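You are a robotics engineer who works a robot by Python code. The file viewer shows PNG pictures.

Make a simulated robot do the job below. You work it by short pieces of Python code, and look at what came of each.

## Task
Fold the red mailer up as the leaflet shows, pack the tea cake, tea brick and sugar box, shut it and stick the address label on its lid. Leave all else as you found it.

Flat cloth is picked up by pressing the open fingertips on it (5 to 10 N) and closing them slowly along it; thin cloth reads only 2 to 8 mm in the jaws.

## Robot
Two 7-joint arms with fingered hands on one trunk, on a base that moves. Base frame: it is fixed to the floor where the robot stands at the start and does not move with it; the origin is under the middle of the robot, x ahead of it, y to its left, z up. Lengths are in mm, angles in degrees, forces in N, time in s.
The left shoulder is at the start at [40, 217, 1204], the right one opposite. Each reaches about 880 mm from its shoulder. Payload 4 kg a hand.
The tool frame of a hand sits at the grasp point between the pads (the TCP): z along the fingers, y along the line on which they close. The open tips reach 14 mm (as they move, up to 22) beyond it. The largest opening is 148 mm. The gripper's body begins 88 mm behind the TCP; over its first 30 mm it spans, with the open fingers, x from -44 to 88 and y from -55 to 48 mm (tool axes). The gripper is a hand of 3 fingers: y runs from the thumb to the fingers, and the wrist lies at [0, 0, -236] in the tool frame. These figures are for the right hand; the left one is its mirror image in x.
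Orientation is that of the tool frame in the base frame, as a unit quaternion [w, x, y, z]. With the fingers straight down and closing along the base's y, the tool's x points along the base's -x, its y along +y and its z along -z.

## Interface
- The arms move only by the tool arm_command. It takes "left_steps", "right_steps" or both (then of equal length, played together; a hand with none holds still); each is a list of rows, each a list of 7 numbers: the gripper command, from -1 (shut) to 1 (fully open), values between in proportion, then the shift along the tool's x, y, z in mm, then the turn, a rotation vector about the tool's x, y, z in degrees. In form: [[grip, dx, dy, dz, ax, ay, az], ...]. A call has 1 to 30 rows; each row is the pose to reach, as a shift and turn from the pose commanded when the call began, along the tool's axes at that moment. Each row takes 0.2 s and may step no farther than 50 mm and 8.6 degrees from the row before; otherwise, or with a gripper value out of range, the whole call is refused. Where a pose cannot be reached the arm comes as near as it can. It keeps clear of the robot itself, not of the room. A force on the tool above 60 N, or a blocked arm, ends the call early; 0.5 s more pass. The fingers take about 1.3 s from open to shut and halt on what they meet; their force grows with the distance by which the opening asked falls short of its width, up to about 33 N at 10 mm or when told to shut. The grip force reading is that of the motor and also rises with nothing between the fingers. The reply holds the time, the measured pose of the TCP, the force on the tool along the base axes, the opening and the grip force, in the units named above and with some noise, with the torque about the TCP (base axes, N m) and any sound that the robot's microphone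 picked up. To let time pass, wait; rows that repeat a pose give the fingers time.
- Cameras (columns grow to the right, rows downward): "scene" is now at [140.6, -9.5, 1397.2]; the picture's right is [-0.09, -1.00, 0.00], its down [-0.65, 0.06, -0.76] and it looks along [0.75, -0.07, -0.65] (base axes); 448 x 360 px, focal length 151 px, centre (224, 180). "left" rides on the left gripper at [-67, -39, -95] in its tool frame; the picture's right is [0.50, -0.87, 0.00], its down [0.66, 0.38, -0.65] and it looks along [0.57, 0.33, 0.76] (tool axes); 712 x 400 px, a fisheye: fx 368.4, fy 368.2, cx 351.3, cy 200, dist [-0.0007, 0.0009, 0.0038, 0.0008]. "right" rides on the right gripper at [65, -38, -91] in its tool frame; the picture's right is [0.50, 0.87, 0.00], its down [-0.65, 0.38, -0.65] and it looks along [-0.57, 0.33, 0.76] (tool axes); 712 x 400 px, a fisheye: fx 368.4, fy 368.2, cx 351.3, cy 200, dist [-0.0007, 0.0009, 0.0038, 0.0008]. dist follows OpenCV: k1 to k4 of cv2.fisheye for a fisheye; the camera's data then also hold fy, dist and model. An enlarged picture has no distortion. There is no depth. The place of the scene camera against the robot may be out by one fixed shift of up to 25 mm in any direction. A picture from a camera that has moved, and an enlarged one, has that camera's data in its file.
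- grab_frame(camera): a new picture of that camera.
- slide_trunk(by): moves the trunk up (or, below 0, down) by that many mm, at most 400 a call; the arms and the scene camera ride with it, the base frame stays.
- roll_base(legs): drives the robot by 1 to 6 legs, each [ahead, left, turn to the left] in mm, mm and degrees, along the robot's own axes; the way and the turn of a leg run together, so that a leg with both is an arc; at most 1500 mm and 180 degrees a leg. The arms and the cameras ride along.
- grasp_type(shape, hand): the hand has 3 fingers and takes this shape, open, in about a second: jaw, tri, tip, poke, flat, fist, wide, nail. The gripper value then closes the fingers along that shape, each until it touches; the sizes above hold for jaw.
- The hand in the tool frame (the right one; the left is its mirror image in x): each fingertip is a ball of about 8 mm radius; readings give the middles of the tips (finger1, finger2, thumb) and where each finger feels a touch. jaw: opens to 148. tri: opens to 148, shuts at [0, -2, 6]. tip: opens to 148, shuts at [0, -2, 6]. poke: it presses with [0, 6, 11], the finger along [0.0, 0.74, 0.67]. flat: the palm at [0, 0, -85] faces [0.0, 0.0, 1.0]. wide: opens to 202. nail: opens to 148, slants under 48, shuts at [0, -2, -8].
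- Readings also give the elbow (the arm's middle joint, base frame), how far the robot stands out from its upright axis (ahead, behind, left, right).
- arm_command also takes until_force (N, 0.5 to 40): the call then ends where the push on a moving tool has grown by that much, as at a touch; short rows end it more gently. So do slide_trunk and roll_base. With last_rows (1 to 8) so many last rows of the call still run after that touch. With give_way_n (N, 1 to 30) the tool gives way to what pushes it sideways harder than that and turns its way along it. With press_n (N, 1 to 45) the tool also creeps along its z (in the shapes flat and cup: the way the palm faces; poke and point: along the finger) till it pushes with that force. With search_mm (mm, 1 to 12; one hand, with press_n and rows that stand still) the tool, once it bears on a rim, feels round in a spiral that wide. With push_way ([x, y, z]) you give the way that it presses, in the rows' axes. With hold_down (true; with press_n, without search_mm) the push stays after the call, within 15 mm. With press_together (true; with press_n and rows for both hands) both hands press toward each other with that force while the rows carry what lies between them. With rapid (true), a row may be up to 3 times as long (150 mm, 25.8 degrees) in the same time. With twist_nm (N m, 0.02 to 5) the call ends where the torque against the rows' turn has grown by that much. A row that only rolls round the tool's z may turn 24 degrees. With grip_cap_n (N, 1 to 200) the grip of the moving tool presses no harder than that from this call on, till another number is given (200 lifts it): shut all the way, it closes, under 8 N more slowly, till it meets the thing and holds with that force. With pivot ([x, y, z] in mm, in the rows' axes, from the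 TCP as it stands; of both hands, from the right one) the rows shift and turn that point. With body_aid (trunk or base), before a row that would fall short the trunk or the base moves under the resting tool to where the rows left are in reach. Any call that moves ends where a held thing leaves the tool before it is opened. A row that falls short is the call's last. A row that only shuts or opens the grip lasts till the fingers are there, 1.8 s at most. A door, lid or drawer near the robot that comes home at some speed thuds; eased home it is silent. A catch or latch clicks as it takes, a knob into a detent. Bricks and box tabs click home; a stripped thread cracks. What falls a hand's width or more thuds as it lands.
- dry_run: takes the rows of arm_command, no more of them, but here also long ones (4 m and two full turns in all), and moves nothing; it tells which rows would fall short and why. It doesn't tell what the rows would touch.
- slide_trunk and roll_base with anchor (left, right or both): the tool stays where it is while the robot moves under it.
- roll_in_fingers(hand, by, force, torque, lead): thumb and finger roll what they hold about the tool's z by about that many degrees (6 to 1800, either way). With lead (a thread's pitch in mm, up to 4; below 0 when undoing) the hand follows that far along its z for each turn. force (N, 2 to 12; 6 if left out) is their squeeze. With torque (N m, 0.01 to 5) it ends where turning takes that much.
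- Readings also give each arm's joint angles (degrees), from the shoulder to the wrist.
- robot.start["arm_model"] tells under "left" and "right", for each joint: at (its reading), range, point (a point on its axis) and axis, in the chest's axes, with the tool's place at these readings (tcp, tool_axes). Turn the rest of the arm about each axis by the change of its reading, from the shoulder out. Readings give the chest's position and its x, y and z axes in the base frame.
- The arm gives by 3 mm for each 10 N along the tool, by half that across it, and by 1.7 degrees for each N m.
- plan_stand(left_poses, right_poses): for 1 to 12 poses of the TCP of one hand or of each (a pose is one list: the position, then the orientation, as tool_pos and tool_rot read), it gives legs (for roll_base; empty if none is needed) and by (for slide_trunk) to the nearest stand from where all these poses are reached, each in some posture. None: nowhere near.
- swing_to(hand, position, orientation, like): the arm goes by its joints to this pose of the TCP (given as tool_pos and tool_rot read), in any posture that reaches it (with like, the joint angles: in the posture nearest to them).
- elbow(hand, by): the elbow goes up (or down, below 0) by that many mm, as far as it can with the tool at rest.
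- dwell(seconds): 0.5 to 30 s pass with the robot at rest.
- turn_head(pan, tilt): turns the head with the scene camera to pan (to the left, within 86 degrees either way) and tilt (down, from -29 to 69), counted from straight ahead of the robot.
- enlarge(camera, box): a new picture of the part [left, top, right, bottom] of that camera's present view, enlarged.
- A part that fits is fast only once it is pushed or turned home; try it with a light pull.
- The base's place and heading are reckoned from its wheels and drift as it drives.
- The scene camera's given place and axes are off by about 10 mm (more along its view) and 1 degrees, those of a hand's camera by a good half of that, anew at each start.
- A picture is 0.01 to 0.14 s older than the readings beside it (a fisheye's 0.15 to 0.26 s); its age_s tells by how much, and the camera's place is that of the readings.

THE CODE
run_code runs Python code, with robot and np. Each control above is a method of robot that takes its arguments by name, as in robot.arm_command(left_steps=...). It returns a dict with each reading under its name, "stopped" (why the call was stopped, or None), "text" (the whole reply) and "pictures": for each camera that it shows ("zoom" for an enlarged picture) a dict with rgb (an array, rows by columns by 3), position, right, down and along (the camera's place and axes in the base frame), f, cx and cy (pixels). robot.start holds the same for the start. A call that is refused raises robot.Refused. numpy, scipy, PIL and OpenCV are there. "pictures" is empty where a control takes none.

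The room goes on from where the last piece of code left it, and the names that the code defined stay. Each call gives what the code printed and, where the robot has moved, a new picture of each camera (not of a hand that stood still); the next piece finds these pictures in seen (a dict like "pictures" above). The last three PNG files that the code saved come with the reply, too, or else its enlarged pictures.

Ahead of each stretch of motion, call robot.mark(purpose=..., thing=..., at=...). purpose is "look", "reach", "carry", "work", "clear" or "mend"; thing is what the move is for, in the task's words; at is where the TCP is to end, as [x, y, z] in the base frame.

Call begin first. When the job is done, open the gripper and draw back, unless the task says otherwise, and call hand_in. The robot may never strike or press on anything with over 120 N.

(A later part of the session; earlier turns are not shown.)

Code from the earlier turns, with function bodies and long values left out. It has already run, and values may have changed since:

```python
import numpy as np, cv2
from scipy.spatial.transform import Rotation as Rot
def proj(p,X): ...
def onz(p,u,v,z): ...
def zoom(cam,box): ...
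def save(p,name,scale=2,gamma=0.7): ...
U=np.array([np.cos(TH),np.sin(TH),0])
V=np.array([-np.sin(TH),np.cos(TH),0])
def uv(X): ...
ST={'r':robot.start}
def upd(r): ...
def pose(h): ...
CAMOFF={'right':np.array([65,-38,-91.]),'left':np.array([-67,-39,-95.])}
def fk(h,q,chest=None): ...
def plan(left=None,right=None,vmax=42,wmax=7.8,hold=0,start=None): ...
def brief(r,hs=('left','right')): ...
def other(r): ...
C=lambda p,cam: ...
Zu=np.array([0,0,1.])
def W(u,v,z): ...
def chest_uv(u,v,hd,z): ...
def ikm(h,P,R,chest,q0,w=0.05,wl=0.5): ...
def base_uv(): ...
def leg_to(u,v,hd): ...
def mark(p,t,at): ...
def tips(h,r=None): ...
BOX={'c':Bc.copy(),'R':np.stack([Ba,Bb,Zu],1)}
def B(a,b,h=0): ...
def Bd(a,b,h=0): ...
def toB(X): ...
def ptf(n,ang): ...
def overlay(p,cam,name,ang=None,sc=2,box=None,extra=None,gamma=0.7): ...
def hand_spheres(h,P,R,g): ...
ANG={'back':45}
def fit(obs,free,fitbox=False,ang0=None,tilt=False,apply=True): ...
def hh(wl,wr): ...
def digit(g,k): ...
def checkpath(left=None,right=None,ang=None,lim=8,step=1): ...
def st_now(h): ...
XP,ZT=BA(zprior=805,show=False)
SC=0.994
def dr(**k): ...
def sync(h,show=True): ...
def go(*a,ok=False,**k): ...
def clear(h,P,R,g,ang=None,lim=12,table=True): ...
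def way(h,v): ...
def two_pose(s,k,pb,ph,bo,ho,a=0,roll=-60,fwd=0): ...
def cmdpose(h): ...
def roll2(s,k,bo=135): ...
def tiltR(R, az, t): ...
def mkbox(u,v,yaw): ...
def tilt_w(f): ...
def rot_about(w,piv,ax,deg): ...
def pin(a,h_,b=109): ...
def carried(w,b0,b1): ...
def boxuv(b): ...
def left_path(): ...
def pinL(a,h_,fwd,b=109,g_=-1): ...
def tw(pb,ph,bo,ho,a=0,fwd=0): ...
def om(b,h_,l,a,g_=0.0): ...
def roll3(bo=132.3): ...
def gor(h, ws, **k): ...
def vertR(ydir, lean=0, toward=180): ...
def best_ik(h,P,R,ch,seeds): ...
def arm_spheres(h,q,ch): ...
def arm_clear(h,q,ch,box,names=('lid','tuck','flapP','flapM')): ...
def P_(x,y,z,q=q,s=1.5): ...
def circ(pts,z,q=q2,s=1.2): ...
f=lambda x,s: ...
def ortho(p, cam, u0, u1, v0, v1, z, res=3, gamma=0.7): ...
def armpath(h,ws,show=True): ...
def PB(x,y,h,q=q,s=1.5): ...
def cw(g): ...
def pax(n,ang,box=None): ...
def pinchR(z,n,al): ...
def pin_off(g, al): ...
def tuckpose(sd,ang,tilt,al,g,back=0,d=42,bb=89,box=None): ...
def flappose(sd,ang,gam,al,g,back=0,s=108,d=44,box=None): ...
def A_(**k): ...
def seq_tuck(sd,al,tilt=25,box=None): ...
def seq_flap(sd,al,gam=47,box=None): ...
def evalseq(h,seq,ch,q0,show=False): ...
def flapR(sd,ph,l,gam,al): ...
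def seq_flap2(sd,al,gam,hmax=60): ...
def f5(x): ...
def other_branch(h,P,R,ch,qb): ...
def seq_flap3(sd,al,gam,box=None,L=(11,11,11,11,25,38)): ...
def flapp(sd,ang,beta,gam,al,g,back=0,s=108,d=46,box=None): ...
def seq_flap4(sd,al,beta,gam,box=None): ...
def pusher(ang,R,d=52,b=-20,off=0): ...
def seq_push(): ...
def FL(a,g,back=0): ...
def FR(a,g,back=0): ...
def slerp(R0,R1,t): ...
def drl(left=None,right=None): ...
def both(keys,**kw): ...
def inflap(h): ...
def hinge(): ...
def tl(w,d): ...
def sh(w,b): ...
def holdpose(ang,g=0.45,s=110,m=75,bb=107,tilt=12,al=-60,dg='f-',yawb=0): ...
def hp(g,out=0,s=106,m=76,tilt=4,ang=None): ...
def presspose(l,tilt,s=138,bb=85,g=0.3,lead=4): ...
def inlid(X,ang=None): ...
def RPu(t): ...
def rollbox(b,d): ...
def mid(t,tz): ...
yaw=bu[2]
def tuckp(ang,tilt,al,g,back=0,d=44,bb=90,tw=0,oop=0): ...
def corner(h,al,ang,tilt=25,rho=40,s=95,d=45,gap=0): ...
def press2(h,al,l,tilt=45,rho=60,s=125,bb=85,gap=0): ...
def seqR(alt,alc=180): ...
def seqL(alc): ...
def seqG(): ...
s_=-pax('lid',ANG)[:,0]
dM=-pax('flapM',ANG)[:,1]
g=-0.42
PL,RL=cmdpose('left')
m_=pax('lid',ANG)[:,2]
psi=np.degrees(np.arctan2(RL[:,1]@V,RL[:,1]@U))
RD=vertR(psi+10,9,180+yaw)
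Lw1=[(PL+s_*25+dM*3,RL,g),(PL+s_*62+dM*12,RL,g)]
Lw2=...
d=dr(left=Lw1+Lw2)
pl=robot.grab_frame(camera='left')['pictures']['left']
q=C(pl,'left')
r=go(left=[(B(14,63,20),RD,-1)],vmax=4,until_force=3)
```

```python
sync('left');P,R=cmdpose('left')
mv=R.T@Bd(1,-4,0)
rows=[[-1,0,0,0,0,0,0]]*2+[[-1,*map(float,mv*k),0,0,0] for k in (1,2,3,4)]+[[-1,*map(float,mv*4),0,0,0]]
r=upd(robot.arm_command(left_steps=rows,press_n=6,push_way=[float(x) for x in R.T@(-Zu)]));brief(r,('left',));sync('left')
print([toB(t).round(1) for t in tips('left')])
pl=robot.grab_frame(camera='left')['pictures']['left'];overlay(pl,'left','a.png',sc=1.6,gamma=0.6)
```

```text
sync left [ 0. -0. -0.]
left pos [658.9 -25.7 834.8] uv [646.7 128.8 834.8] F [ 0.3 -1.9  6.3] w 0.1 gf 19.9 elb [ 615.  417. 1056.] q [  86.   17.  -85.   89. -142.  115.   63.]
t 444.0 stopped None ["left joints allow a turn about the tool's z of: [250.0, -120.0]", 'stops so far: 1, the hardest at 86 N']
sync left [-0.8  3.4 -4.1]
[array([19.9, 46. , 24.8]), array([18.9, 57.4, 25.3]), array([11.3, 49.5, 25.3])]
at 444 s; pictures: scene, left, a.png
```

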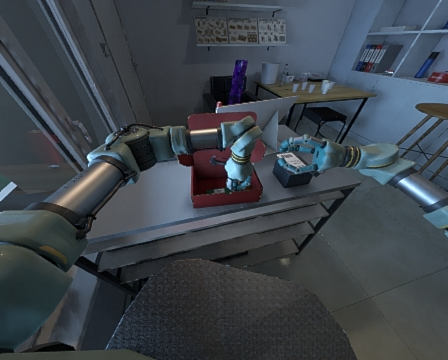

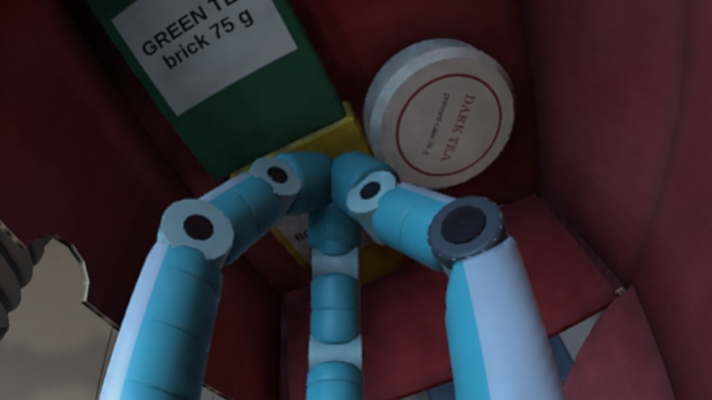

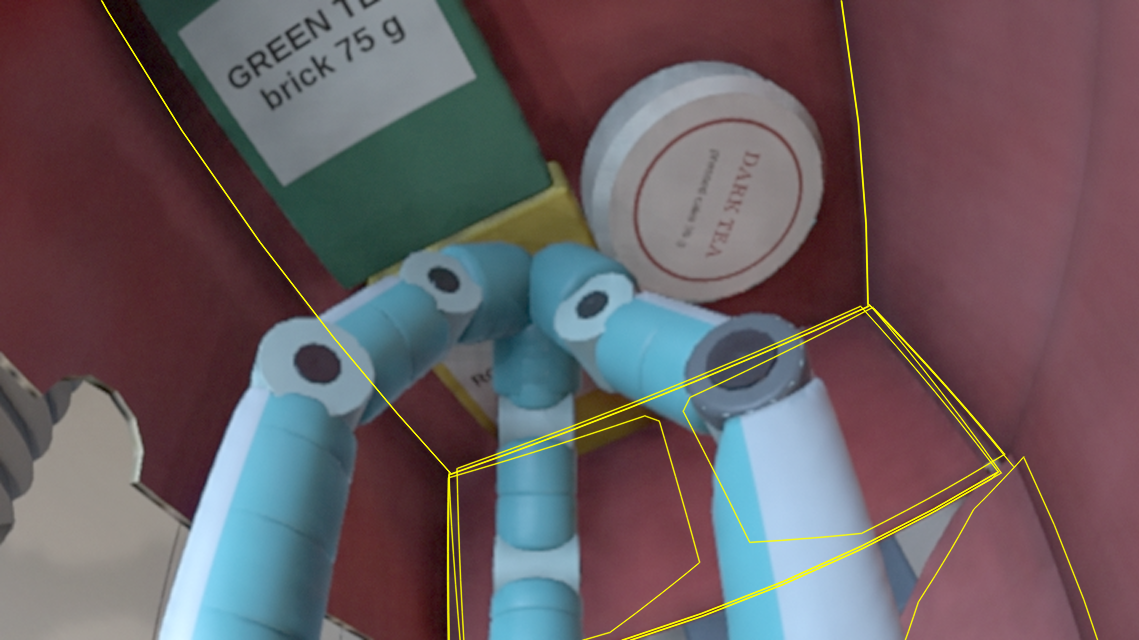

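```python
q=C(pl,'left');print('cake',PB(718,200,18,q,1.6),'sugar bl',PB(556,163,15.5,q,1.6),'floor corners',PB(455,472,0,q,1.6),PB(862,308,0,q,1.6))
cakeB=PB(718,200,18,q,1.6)[:2]
def goods(w,h='left'):
    o={}
    for n,x,rad in hand_spheres(h,*w):
        x=toB(x);dc=np.hypot(max(0,np.linalg.norm(x[:2]-cakeB)-30),max(0,x[2]-18))-rad
        o['cake']=min(o.get('cake',1e9),dc)
    return o
def minclear(w):
    c=[float(s.split('=')[1]) for s in clear('left',*w,None,30) if not s.startswith(('base','TABLE'))];return min(c+[30,goods(w)['cake']+3])
res=[]
for dpsi in range(-120,130,15):
    for ln in (12,18,24,30):
        for az in (0,-25,-50,-70):
            R_=vertR(183+dpsi,ln,180+yaw+az)
            T=np.array([R_@digit(-1,k) for k in ('f+','f-','th')]);P_=B(-17,91,0)-T.mean(0);P_[2]=ZT+10-T[:,2].min()
            res.append((round(minclear((P_,R_,-1)),1),dpsi,ln,az))
res.sort(reverse=True);print(res[:12]);print([r_ for r_ in res if abs(r_[1])<=45][:6])
```

```text
cake [-27.4  47.3  18. ] sugar bl [ 3.1 25.4 15.5] floor corners [ 75.9 121.8   0. ] [-75.2 121.5   0. ]
[(np.float64(-1.5), 15, 30, -70), (np.float64(-2.3), 120, 24, -70), (np.float64(-2.3), 0, 24, -70), (-3.0, 120, 30, -50), (-3.0, 30, 30, -50), (-3.0, 0, 30, -50), (-3.0, -90, 30, -50), (-3.0, -120, 30, -50), (np.float64(-3.2), -30, 24, -25), (np.float64(-3.4), 120, 30, -70), (np.float64(-3.4), 0, 30, -70), (np.float64(-3.4), -120, 30, -70)]
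[(np.float64(-1.5), 15, 30, -70), (np.float64(-2.3), 0, 24, -70), (-3.0, 30, 30, -50), (-3.0, 0, 30, -50), (np.float64(-3.2), -30, 24, -25), (np.float64(-3.4), 0, 30, -70)]
at 444 s; pictures: none, as the robot has not moved
```

```python
P,R=cmdpose('left')
r=go(left=[(pose('left')[0]+Zu*12,R,-1),(B(25,50,118),R,-0.45)],vmax=25,hold=2,ok=True)
pl=robot.grab_frame(camera='left')['pictures']['left'];save(pl,'a.png',1.2,0.6)
q=C(pl,'left');c=proj(q,B(25,115,10));zl=zoom('left',[c[0]-85,c[1]-85,c[0]+85,c[1]+85]);save(zl,'b.png',1.4,0.5)
```

```text
left pos [651.9 -23.5 923. ] uv [639.4 129.3 923. ] F [-0.6 -1.  -0.1] w 39.3 gf 0.0 elb [ 614.  411. 1120.] q [  96.   16.  -84.   88. -136.  121.   59.]
t 445.5 stopped None ['left_mean force: [0.13, -0.5, 0.07]', 'right_mean force: [-0.09, -0.04, 0.46]', "left joints allow a turn about the tool's z of: [240.0, -130.0]", 'stops so far: 1, the hardest at 86 N']
at 446 s; pictures: scene, left, a.png, b.png
```

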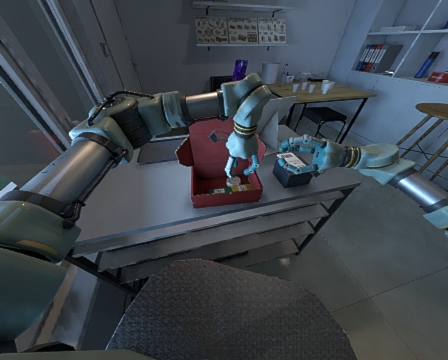

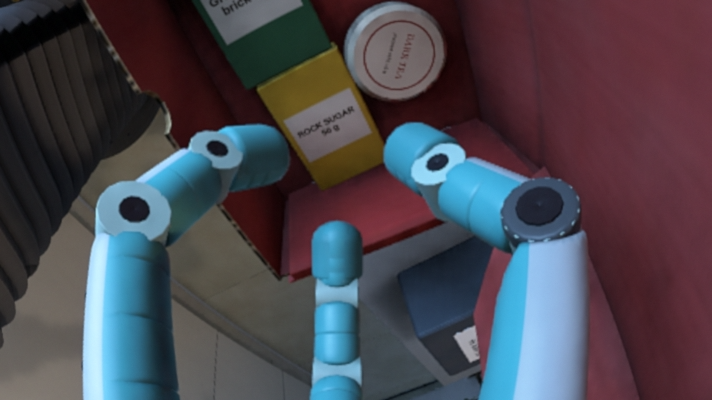

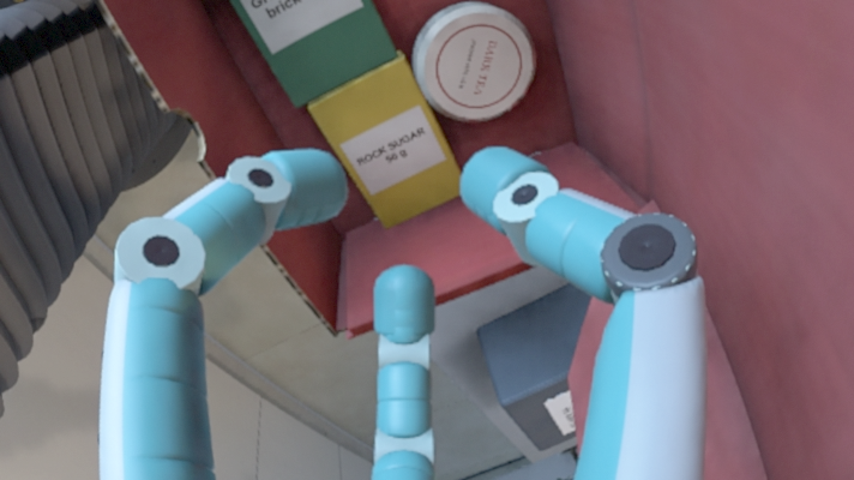

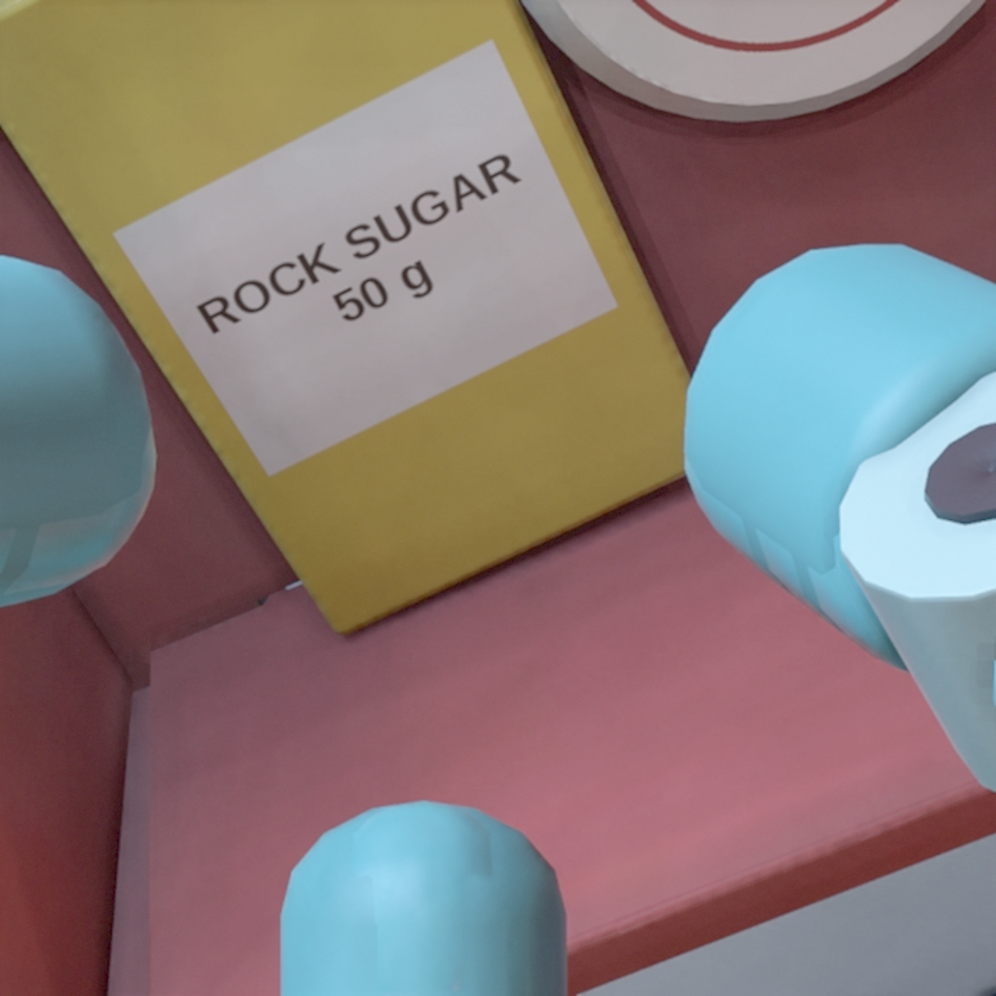

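```python
qz=C(zl,'left');ql=C(pl,'left')
for h0 in (0,2):
    print('foot',PB(150,651,h0+0.5,qz,1.4),PB(255,606,h0+0.5,qz,1.4),PB(570,144,h0+0.5,ql,1.2),'sugar',PB(341,634,h0+14.4,qz,1.4),PB(687,476,h0+14.4,qz,1.4),PB(0,128,h0+14.4,qz,1.4),PB(308,104,h0+14.4,ql,1.2),PB(404,56,h0+14.4,ql,1.2),'cake',PB(477,65,h0+18,ql,1.2),'brick',PB(297,107,h0+14,ql,1.2),PB(395,52,h0+14,ql,1.2),'front foot',PB(135,685,h0,qz,1.4),'wall top',PB(570,950,77,qz,1.4),PB(995,790,77,qz,1.4))
```

```text
foot [ 74.3 120.1   0.5] [ 59.4 119.9   0.5] [-69.8 120.9   0.5] sugar [ 48.6 119.1  14.4] [  2.8 116.8  14.4] [54.  46.  14.4] [53.4 34.  14.4] [ 3.3 31.7 14.4] cake [-26.7  47.9  18. ] brick [58.8 33.  14. ] [ 6.4 28.3 14. ] front foot [ 78.6 124.5   0. ] wall top [ 31.4 119.4  77. ] [-12. 120.  77.]
foot [ 73.7 118.8   2.5] [ 58.9 118.5   2.5] [-69.1 119.5   2.5] sugar [ 48.2 117.6  16.4] [  2.9 115.4  16.4] [53.5 45.3 16.4] [52.9 33.4 16.4] [ 3.4 31.1 16.4] cake [-26.4  47.1  20. ] brick [58.3 32.4 16. ] [ 6.4 27.8 16. ] front foot [ 78.  123.1   2. ] wall top [ 31.4 119.4  77. ] [-12. 120.  77.]
at 446 s; pictures: none, as the robot has not moved
```

```python
BOX['c']=BOX['c']+Bd(0,3,0)
PL,RL=cmdpose('left');wc=corner('left',60,A_(flapM=48),15,rho=38);wW=(wc[0]+Bd(15,-55,5),wc[1],wc[2])
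print(Rot.from_matrix(RL.T@wW[1]).as_rotvec(degrees=True).round(),uv(wW[0]).round())
Lw=[(B(60,-40,160),slerp(RL,wW[1],.15),-0.4),(B(45,-190,185),slerp(RL,wW[1],.6),-0.3),wW]
checkpath(Lw,None,lim=20);armpath('left',Lw);print(dr(left=Lw))
q=np.array(ST['r']['left_joint angles']);qr=np.array(ST['r']['right_joint angles']);PR,RR=cmdpose('right')
for t in (0,.5,1):
    s=np.array([126,332,-27,1085])*(1-t)+np.array([172,200,-8,1085])*t;ch=chest_uv(*s)
    q,e,ea=ikm('left',wW[0],wW[1],ch,q);qr,e2,_=ikm('right',PR,RR,ch,qr);print(q.round(),round(e,1),uv(fk('left',q,ch)[2][3]).round(),'|',qr.round(),round(e2,1),uv(fk('right',qr,ch)[2][3]).round())
```

```text
[32. 91. 66.] [748. 367. 980.]
19 steps
err 0 margin 13 clear (57, 'tuck', 'wrist') last q [ 58.  57. -49.  63. -56. 103. -99.]
every row is in reach
[  87.   60. -106.   61. -143. -100.  123.] 0.1 [ 580.  682. 1068.] | [ 67.  42. -63.  80. -45.  66.   8.] 0.0 [ 201. -203.  988.]
[  86.   52. -105.   54. -138. -112.  130.] 0.0 [ 567.  644. 1062.] | [ 59.  58. -60. 105. -40.  44.  19.] 0.0 [ 216. -293.  990.]
[  84.   42. -102.   40. -130. -130.  141.] 0.0 [ 558.  587. 1052.] | [ 53.  71. -59. 125. -34.  23.  25.] 0.0 [ 256. -371. 1011.]
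at 446 s; pictures: scene
```

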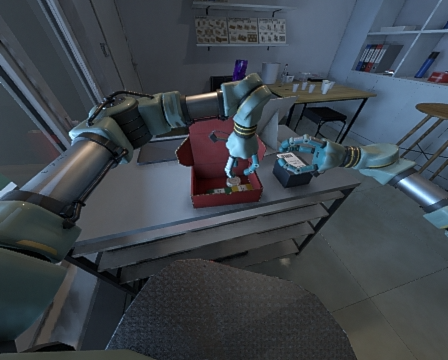

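```python
for al in (60,-60,180):
    w0=corner('left',al,A_(flapM=48),15,rho=38);w1=corner('left',al,A_(lid=55,flapM=98),25)
    print(al,np.linalg.norm(Rot.from_matrix(RL.T@w0[1]).as_rotvec(degrees=True)).round(),[np.linalg.norm(Rot.from_matrix(w1[1].T@vertR(ps+yaw,22,180+yaw)).as_rotvec(degrees=True)).round() for ps in (240,0,120)],'cam',toB(w0[0]+w0[1]@CAMOFF['left']).round(),toB(w1[0]+w1[1]@CAMOFF['left']).round())
```

```text
60 117.0 [np.float64(172.0), np.float64(101.0), np.float64(90.0)] cam [-171. -217.  191.] [ -72. -157.  216.]
-60 94.0 [np.float64(90.0), np.float64(172.0), np.float64(101.0)] cam [ -75. -247.  103.] [ -60. -206.   92.]
180 162.0 [np.float64(101.0), np.float64(90.0), np.float64(172.0)] cam [ -48. -247.  234.] [  46. -206.  175.]
at 446 s; pictures: none, as the robot has not moved
```

```python
ALc=-60;wc=corner('left',ALc,A_(flapM=48),15,rho=38);wW=(wc[0]+Bd(15,-55,5),wc[1],wc[2])
Lw=[(B(60,-40,160),slerp(RL,wW[1],.15),-0.4),(B(45,-190,185),slerp(RL,wW[1],.6),-0.3),wW]
checkpath(Lw,None,lim=20);armpath('left',Lw);d=dr(left=Lw);print(d)
if 'every row' in d:
    mark('reach','side flaps of the lid',wW[0]);go(left=Lw,vmax=35)
    leg=leg_to(172,200,-8);print(leg)
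    r=other(robot.roll_base(legs=[leg],anchor='both'));print(base_uv())
    upd(robot.turn_head(pan=4,tilt=42))
    zs=zoom('scene',[150,95,300,225]);overlay(zs,'scene','c.png',sc=2.2,gamma=0.6)
    pl=robot.grab_frame(camera='left')['pictures']['left'];overlay(pl,'left','a.png',sc=1.5,gamma=0.6);pr=robot.grab_frame(camera='right')['pictures']['right'];overlay(pr,'right','b.png',sc=1.5,gamma=0.6)
```

```text
17 steps
   (7, ['l:flapM+:th1=10'])
   (8, ['l:flapM+:th1=-2'])
   (9, ['l:flapM-:th1=9'])
err 0 margin 30 clear (43, 'tuck', 'wrist') last q [ 52.  53. -33.  63. -69. 108.  25.]
every row is in reach
left pos [813.  181.9 981.8] uv [748.1 366.7 981.8] F [ 0.8 -0.2  0.2] w 58.2 gf 0.0 elb [566. 669. 956.] q [ 51.  53. -31.  64. -69. 107.  26.]
t 449.7 stopped None ["left joints allow a turn about the tool's z of: [200.0, -150.0]", 'stops so far: 1, the hardest at 86 N']
[83.29017824574433, -112.84233225768233, 18.9]
left pos [813.8 184.8 981.2] uv [748.2 369.7 981.2] F [1.1 0.1 0.8] w 58.2 gf 0.1 elb [546. 594. 988.] q [ 67.  40. -48.  46. -82. 133.   4.]
right pos [ 575.4 -129.5 1004.8] uv [ 589.7    8.4 1004.8] F [-0.3  0.3 -0.3] w 36.8 gf 0.0 elb [ 255. -367. 1008.] q [ 51.  71. -57. 127. -36.  23.  28.]
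t 453.3 stopped None ['stops so far: 1, the hardest at 86 N']
base [217.4, 158.0, -21.3] chest [218.5, 156.9, 1084.4] [-254.0, 251.0]
(np.float64(174.50885320522184), np.float64(204.38546952510674), -7.800000000000001)
at 454 s; pictures: scene, right, left, c.png, a.png, b.png
```

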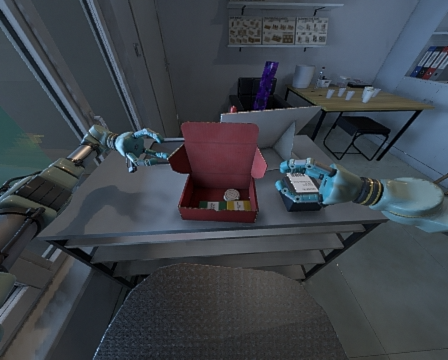

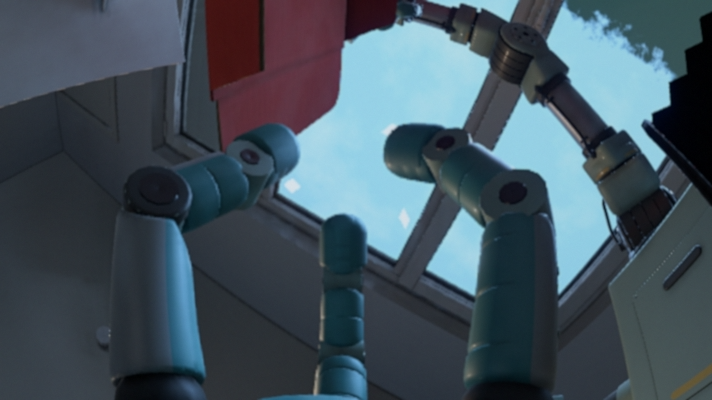

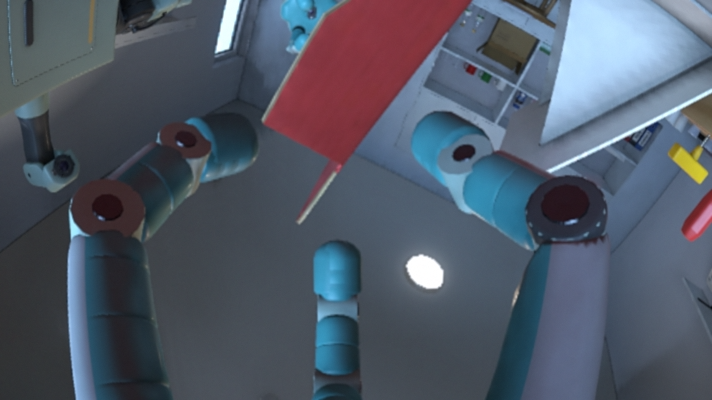

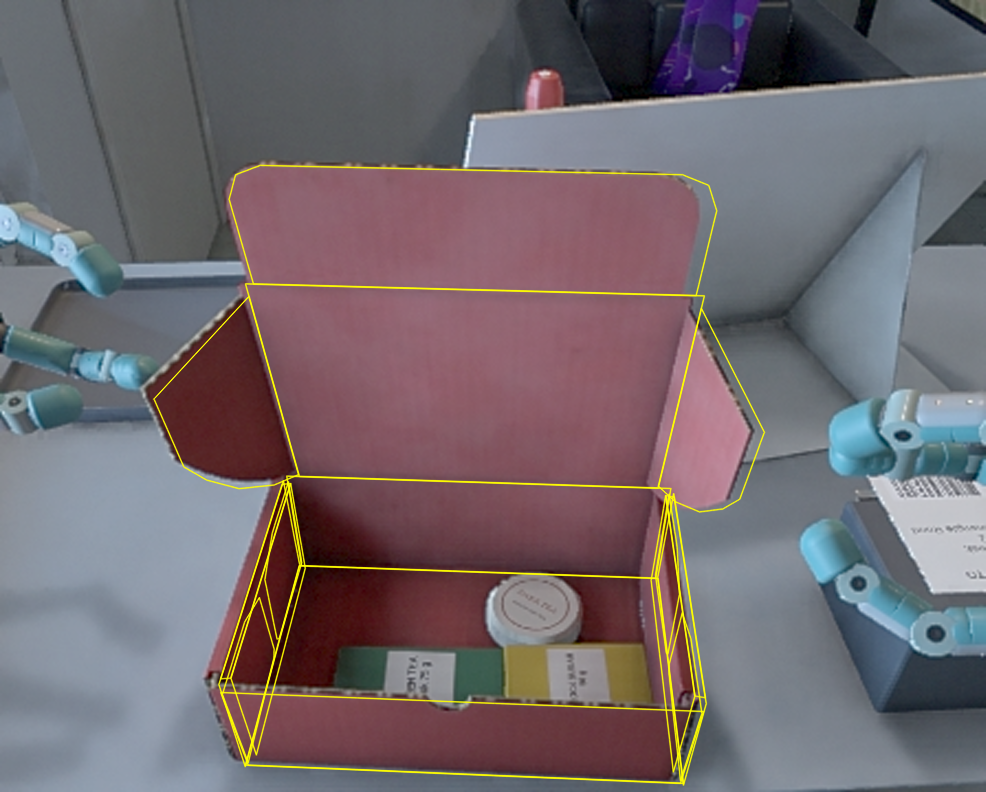

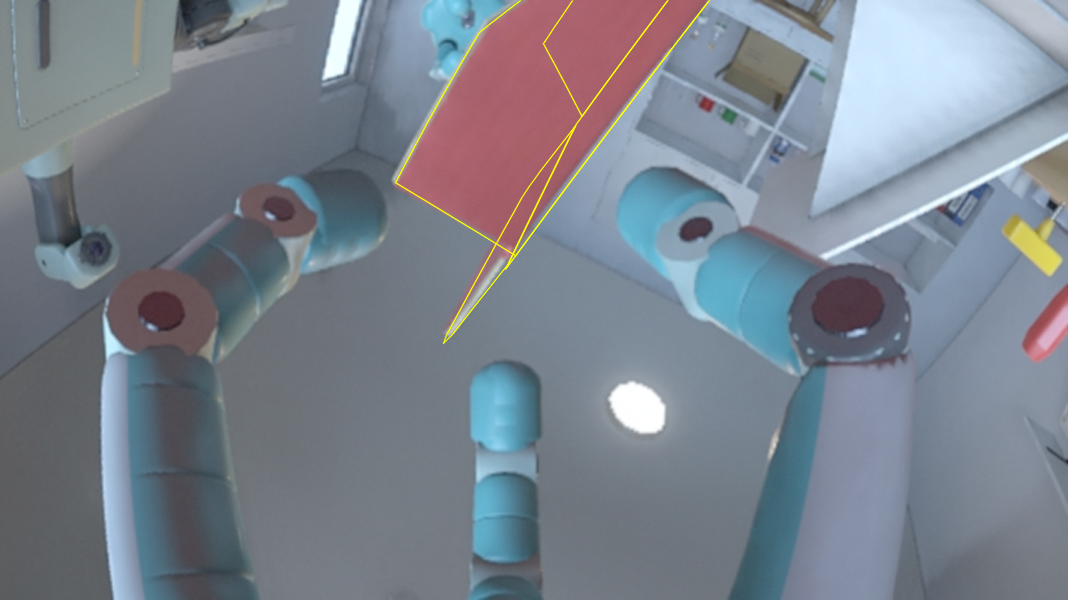

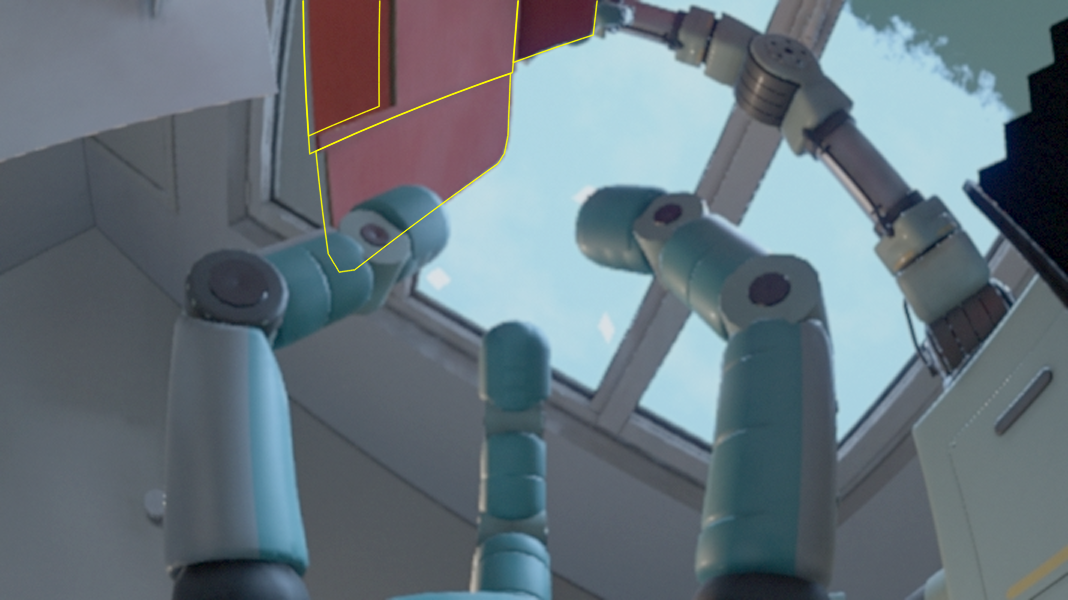

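```python
obs=[(zs,'scene',2.2,[('base',78,-122.5,233,758),('base',78,122.5,674,779),('sideM',79,-198.5,207,676),('sideP',79,198.5,695,697),('sideM',-79,-198.5,275,481),('sideP',-79,198.5,665,497),('lid',-310,-113,240,287),('lid',-310,113,690,298),('flapM',-277,-178,142,390),('flapP',-277,178,751,431)]),
(pl,'left',1.5,[('flapM',-277,-178,393,181),('flapM',-223,-178,480,35),('flapM',-302,-113,511,249),('tuck',-378,-91,447,335)]),
(pr,'right',1.5,[('flapP',-277,178,396,105),('flapP',-302,113,317,132),('lid',-310,113,319,148),('flapM',-277,-178,595,37),('lid',-310,-113,513,75)])]
fit(obs,['lid','flapP','flapM','tuck'],True);print(boxuv(BOX));yaw=boxuv(BOX)[2]
def worst(left=None,right=None,ang=None,skip=()):
    seq,st=plan(left,right,20,6,0,{h:cmdpose(h) for h in ('left','right')});N=len(next(iter(seq.values())));best={}
    for i in range(N):
        w={h:(seq[h][i] if h in seq else st_now(h)) for h in ('left','right')}
        for h in seq:
            for c in clear(h,*w[h],ang,25):
                k,v=c.split('=');k=h[0]+':'+k.split(':')[0].rstrip('+-')
                if not any(k.endswith(s) for s in skip) and float(v)<best.get(k,(99,))[0]:best[k]=(float(v),i,c)
        d=hh(w['left'],w['right'])
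        if d[0]<best.get('hh',(40,))[0]:best['hh']=(d[0],i,d)
    out=sorted(best.values(),key=lambda x:x[0]);print(N,'steps; nearest:',out[:5]);return out[0][0] if out else 99
TK=lambda p,g=-1,back=0,l=None:tuckp(A_(tuck=p,lid=ANG['lid'] if l is None else l),40,-60,g,back,oop=18*p/115)
PR,RR=cmdpose('right');w0=TK(ANG['tuck'],-0.45,55);print(Rot.from_matrix(RR.T@w0[1]).as_rotvec(degrees=True).round(),uv(w0[0]).round())
Rw=[(W(625,5,1075),slerp(RR,w0[1],.5),-0.45),w0]
worst(right=Rw+[TK(ANG['tuck'],-0.45,0)]);armpath('right',Rw);print(dr(right=Rw))
fold=[TK(p) for p in np.linspace(2,115,16)]
print(drl(right=Rw+fold))
```

```text
{'lid': 15.8, 'flapP': 64.0, 'flapM': 47.4, 'tuck': 0.4} box [ 3.1  4.3 -0.2] res [ 2.1  1.8 -0.8  1.1  0.9  2.3 -0.3  2.1  0.6 -2.   0.1 -3.4 -2.5 -1.6  1.9 -0.5  0.8  4.4 -0.1  1.8 -0.5  2.1  0.  -0.3  0.7  4.4 -1.2  2.8 -0.9
 -1.9  0.1  0.  -0.2  0.8 -1.2 -3.6  1.3 -3.3]
[670.4 179.   -6.3]
[-31.  28. -92.] [ 694.   39. 1114.]
21 steps; nearest: [(11.0, 20, 'tuck-:f1tip=11'), (22.0, 20, 'lid-:f1tip=22')]
err 0 margin 21 clear (165, 'tuck', 'wrist') last q [ 98.  42. -70.  88. -82.  85. -42.]
every row is in reach
every row is in reach
at 454 s; pictures: scene
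```

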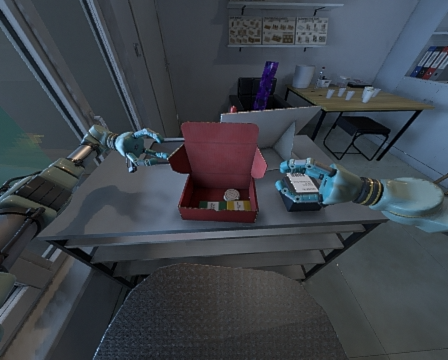

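```python
mark('reach','tuck flap of the lid',TK(1)[0])
go(right=Rw[:1]+[TK(ANG['tuck'],-0.45,40)],vmax=32,hold=1)
pr=robot.grab_frame(camera='right')['pictures']['right'];overlay(pr,'right','b.png',sc=1.6,gamma=0.6)
```

```text
right pos [ 688.9 -113.6 1104.4] uv [ 696.4   50.4 1104.4] F [ 0.3 -1.   0.5] w 39.6 gf 0.1 elb [ 441. -270. 1130.] q [ 97.  41. -68.  90. -84.  84. -39.]
t 457.8 stopped None ["right joints allow a turn about the tool's z of: [210.0, -130.0]", 'stops so far: 1, the hardest at 86 N']
at 458 s; pictures: scene, right, b.png
```

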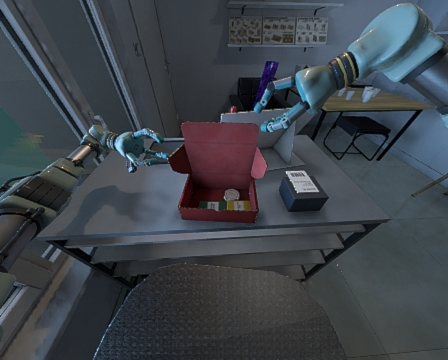

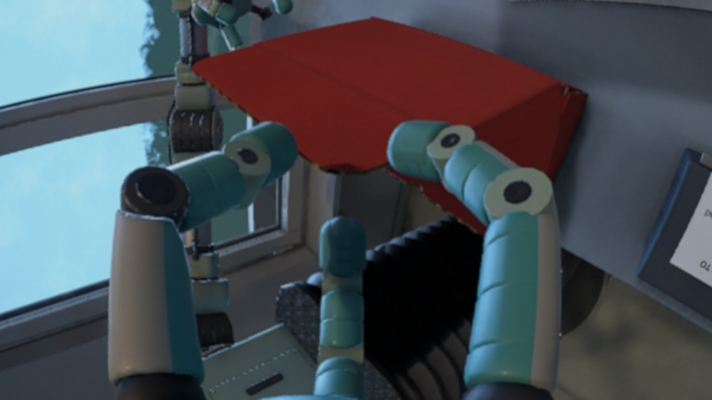

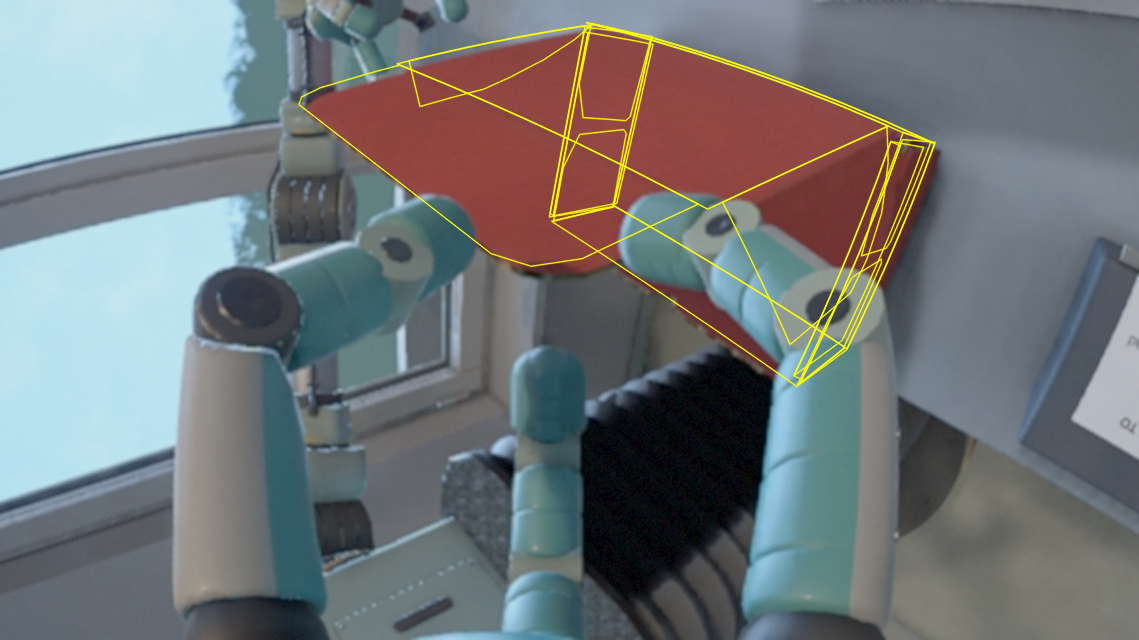

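```python
ANG['lid']=16.4;t0_=ANG['tuck']
go(right=[TK(t0_,-0.45,0)],vmax=16)
r=go(right=[TK(t0_,-0.65),TK(t0_,-0.82),TK(t0_,-1)],hold=3,grip_cap_n=22,ok=True)
print(r['right_fingertips'],r.get('right_touch'),[inlid(t) for t in tips('right')])
```

```text
right pos [ 704.5  -86.7 1079.9] uv [ 705.3   80.2 1079.9] F [ 0.1  0.5 -0.1] w 39.6 gf 0.0 elb [ 453. -262. 1116.] q [ 94.  39. -69.  93. -87.  78. -35.]
t 459.7 stopped None ["right joints allow a turn about the tool's z of: [210.0, -130.0]", 'stops so far: 1, the hardest at 86 N']
right pos [ 699.3  -84.6 1078.6] uv [ 699.7   81.  1078.6] F [ 0.4  0.9 -0.4] w 0.0 gf 21.9 elb [ 449. -267. 1113.] q [ 94.  39. -68.  94. -87.  78. -34.]
t 461.4 stopped None ['left_mean force: [0.09, 0.22, 0.15]', 'right_mean force: [0.21, -0.02, 0.39]', 'right_touch: [-, [-4.4, 3.9, 6.7], [-1.1, -2.7, 5.4]]', "right joints allow a turn about the tool's z of: [210.0, -130.0]", 'stops so far: 1, the hardest at 86 N']
[[4.8, 3.6, 5.0], [-7.8, 5.8, 5.9], [0.1, -5.2, 5.5]] [None, [-4.4, 3.9, 6.7], [-1.1, -2.7, 5.4]] [array([196.1,  94.5,  -5.8]), array([198.9,  91. ,   6.3]), array([203.5,  87.7,  -6.1])]
at 461 s; pictures: scene, right
```

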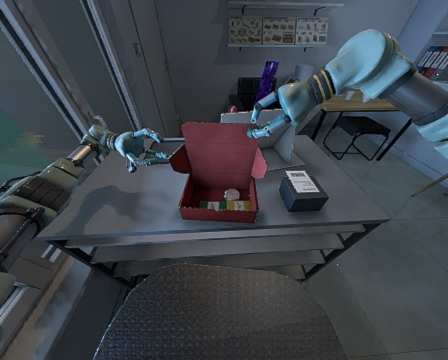

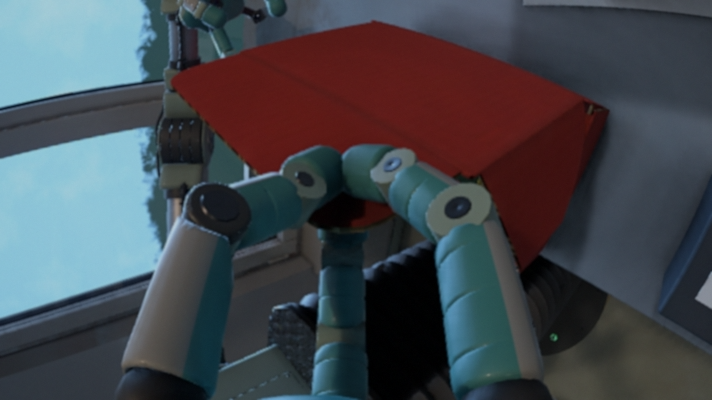

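```python
LA=ANG['lid'];lf=lambda p:LA-2.5*min(1,p/90)
mark('work','tuck flap of the lid',TK(115)[0])
r=go(right=[TK(p,l=lf(p)) for p in np.linspace(7,65,10)],ok=True,hold=2);a=A_(tuck=65,lid=lf(65))
print(BOX['R'].T@r['right_mean force'] if 'right_mean force' in r else None)
zs=zoom('scene',[150,95,300,225]);overlay(zs,'scene','c.png',a,sc=2,gamma=0.6);pl=robot.grab_frame(camera='left')['pictures']['left'];overlay(pl,'left','a.png',a,sc=1.3,gamma=0.6)
```

```text
right pos [ 665.8  -71.3 1051.7] uv [ 664.    86.1 1051.7] F [-2.6  1.4  7.3] w 0.0 gf 22.1 elb [ 383. -321. 1049.] q [  79.   52.  -68.  131. -136.   44.  -22.]
t 463.9 stopped None ['left_mean force: [-0.02, -0.15, -0.34]', 'right_mean force: [-2.45, 1.27, 7.27]', 'right_touch: [-, [-6.3, 1.0, 6.8], [-2.4, -3.1, 5.0]]', "right joints allow a turn about the tool's z of: [260.0, -200.0]", 'stops so far: 1, the hardest at 86 N']
[ 2.7 -0.4  7.3]
at 464 s; pictures: scene, right, c.png, a.png
```

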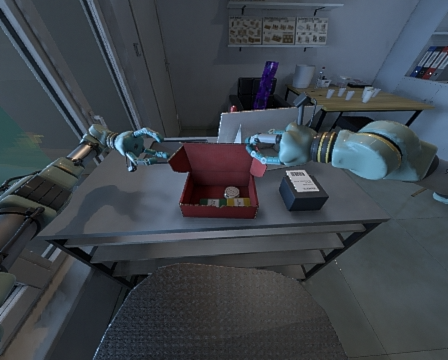

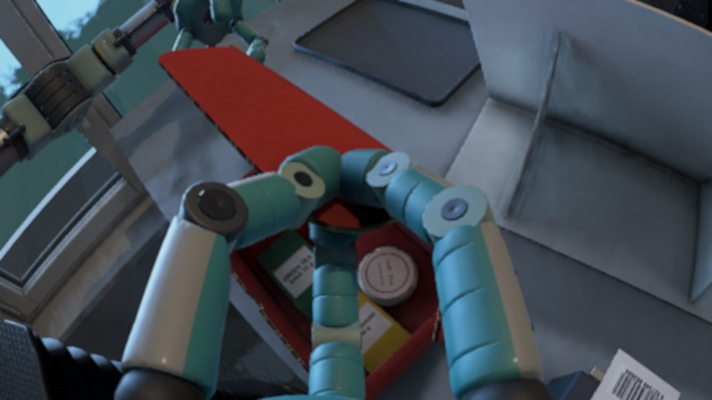

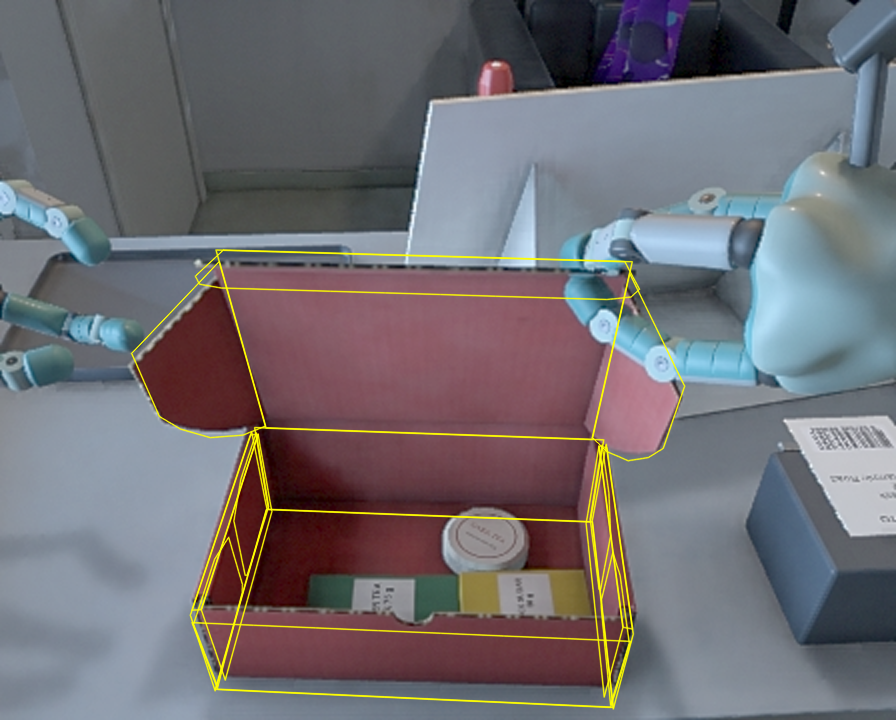

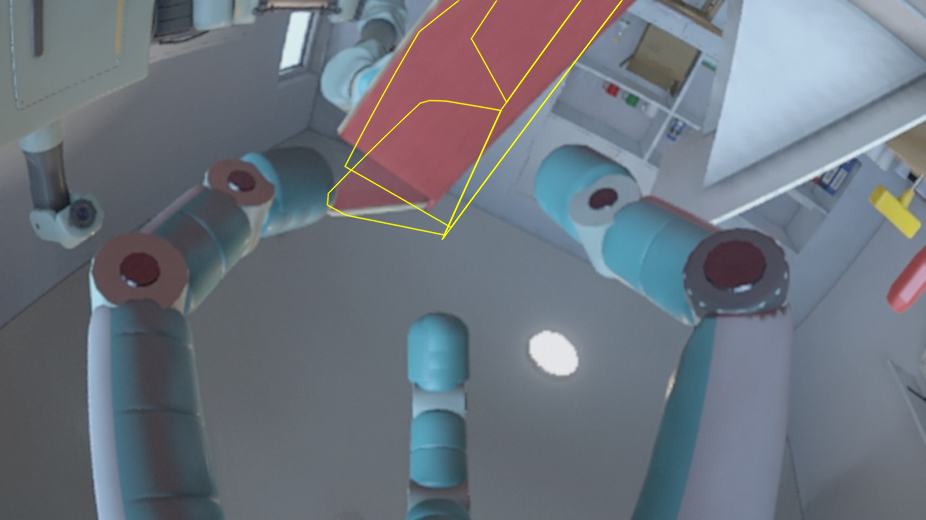

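```python
pr=seen['right']
obs=[(zs,'scene',2,[('base',78,-122.5,216,680),('base',78,122.5,614,687),('sideM',79,-198.5,193,607),('sideP',79,198.5,634,612),('sideM',-79,-198.5,248,430),('lid',-155,113,585,430),('flapM',-277,-178,133,364),('flapP',-277,178,682,386),('flapM',-302,-113,218,285)]),
(pl,'left',1.3,[('flapM',-277,-178,340,133),('flapM',-302,-113,432,202),('tuck',-373,-103,331,214),('flapM',-223,-178,405,40)][:3]),
(pr,'right',1,[('tuck',-373,-103,162,56),('tuck',-310,-109,236,47)])]
fit(obs,['lid','flapP','flapM','tuck'],True,ang0=A_(tuck=40,lid=22));print(boxuv(BOX));yaw=boxuv(BOX)[2]
def intuck(X):
    Rn,t=ptf('tuck',ANG);x=(toB(X)/SC-t)@Rn;return np.array([-x[0]-310,x[1],x[2]]).round(1)
T_=np.mean(tips('right'),0);print(intuck(T_),toB(T_),toB(hinge()[0]),'hand axes in tuck',(pax('tuck',ANG).T@pose('right')[1]).round(2))
overlay(zs,'scene','c.png',sc=2,gamma=0.6);overlay(pr,'right','b.png',sc=1.4,gamma=0.6)
qs=C(zs,'scene');print('stand top-left',[uv(onz(qs,f(432,2),f(100,2),z)).round() for z in (1045,1055,1065)])
qr=C(pr,'right');print('stand base corner',uv(onz(qr,487,97,803)).round(),uv(onz(qr,447,175,803)).round())
```

```text
{'lid': 19.8, 'flapP': 61.9, 'flapM': 48.6, 'tuck': 51.6} box [ 9.3 -3.1  1.8] res [  3.3   0.4  -0.    0.3   2.2  -0.4  -0.1   1.    0.8  -3.1   0.6  -2.6  -0.2   3.3   0.7   2.4  -2.3  -7.4  -1.6   3.    2.9   6.8  -6.7  -2.5
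  -0.7  -3.   -3.1 -12.2]
[680.2 178.1  -4.5]
[50.5 89.  -1.5] [  7.3  88.5 244.4] [-82.1  -0.   76.4] hand axes in tuck [[ 0.3  0.7  0.7]
 [ 0.2  0.6 -0.8]
 [-0.9  0.4  0. ]]
stand top-left [array([ 917.,  158., 1045.]), array([ 888.,  159., 1055.]), array([ 859.,  161., 1065.])]
stand base corner [994. 189. 803.] [845. 157. 803.]
at 464 s; pictures: c.png, b.png
```

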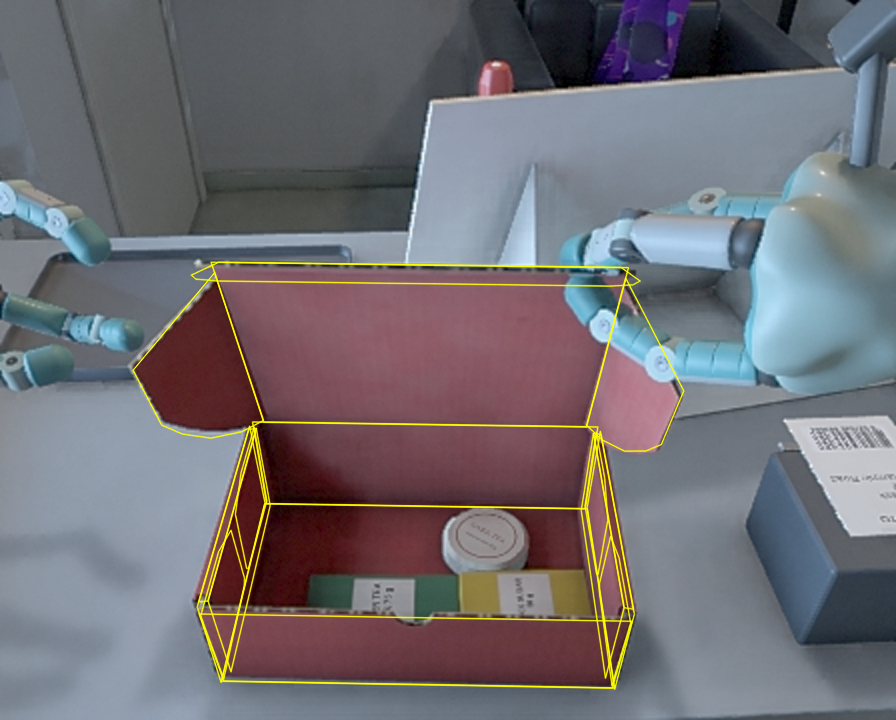

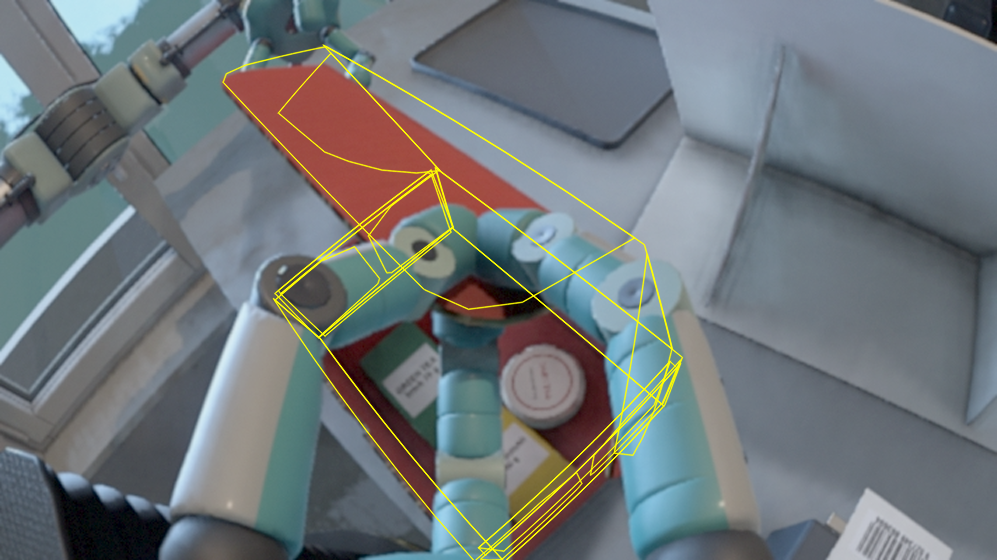

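```python
ANG.update(lid=23,tuck=40)
def TK2(p,l,lead=6,g=-1):
    w=tuckp(A_(tuck=p,lid=l),40,-60,g,oop=18*min(1,p/115),bb=89);w2=tuckp(A_(tuck=p+lead,lid=l),40,-60,g,oop=18*min(1,p/115),bb=89)
    return (w[0]+w[1][:,2]*6-w2[1][:,2]*6,w2[1],g)
P,R=cmdpose('right');print(toB(P),toB(TK2(48,22,12)[0]),Rot.from_matrix(R.T@TK2(48,22,12)[1]).as_rotvec(degrees=True).round())
keys=[(47,18,14),(49,13,14),(54,9,12),(62,5,10),(71,3,8),(80,1.5,6),(88,0.5,5)]
Rw=[TK2(*k) for k in keys]
for k,w in list(zip(keys,Rw))[::3]:print(k,[c for c in clear('right',*w,A_(tuck=k[0]-6,lid=k[1]),8) if 'tuck' not in c])
fin=[TK2(p,0,ld) for p,ld in ((97,4),(106,3),(114,2),(121,0))]
d=drl(right=Rw+fin);print(d)
if 'every row' in d:
    r=go(right=Rw,ok=True,hold=2,vmax=12,grip_cap_n=200);a=A_(tuck=82,lid=1)
    print(BOX['R'].T@r['right_mean force'] if 'right_mean force' in r else None,toB(np.mean(tips('right'),0)))
    zs=zoom('scene',[150,95,300,225]);overlay(zs,'scene','c.png',a,sc=2,gamma=0.6);pl=robot.grab_frame(camera='left')['pictures']['left'];overlay(pl,'left','a.png',a,sc=1.3,gamma=0.6)
```

```text
[  5.7  93.9 242.3] [  9.6  92.9 243.7] [ 3.  2. -2.]
(47, 18, 14) []
(62, 5, 10) []
(88, 0.5, 5) []
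every row is in reach
right pos [ 713.6  -86.  1045.6] uv [ 714.    83.  1045.6] F [-2.4  0.9  4.5] w 0.0 gf 32.5 elb [ 396. -308. 1026.] q [  76.   50.  -69.  122. -136.   34.  -34.]
t 466.1 stopped None ['left_mean force: [-0.13, -0.34, -0.09]', 'right_mean force: [-2.04, 0.34, 4.99]', 'right_touch: [-, [-6.7, 1.1, 5.7], [-1.9, -3.0, 3.6]]', "right joints allow a turn about the tool's z of: [280.0, -180.0]", 'stops so far: 1, the hardest at 86 N']
[2.  0.3 5. ] [-43.3  87.9 238.4]
at 466 s; pictures: scene, right, c.png, a.png
```

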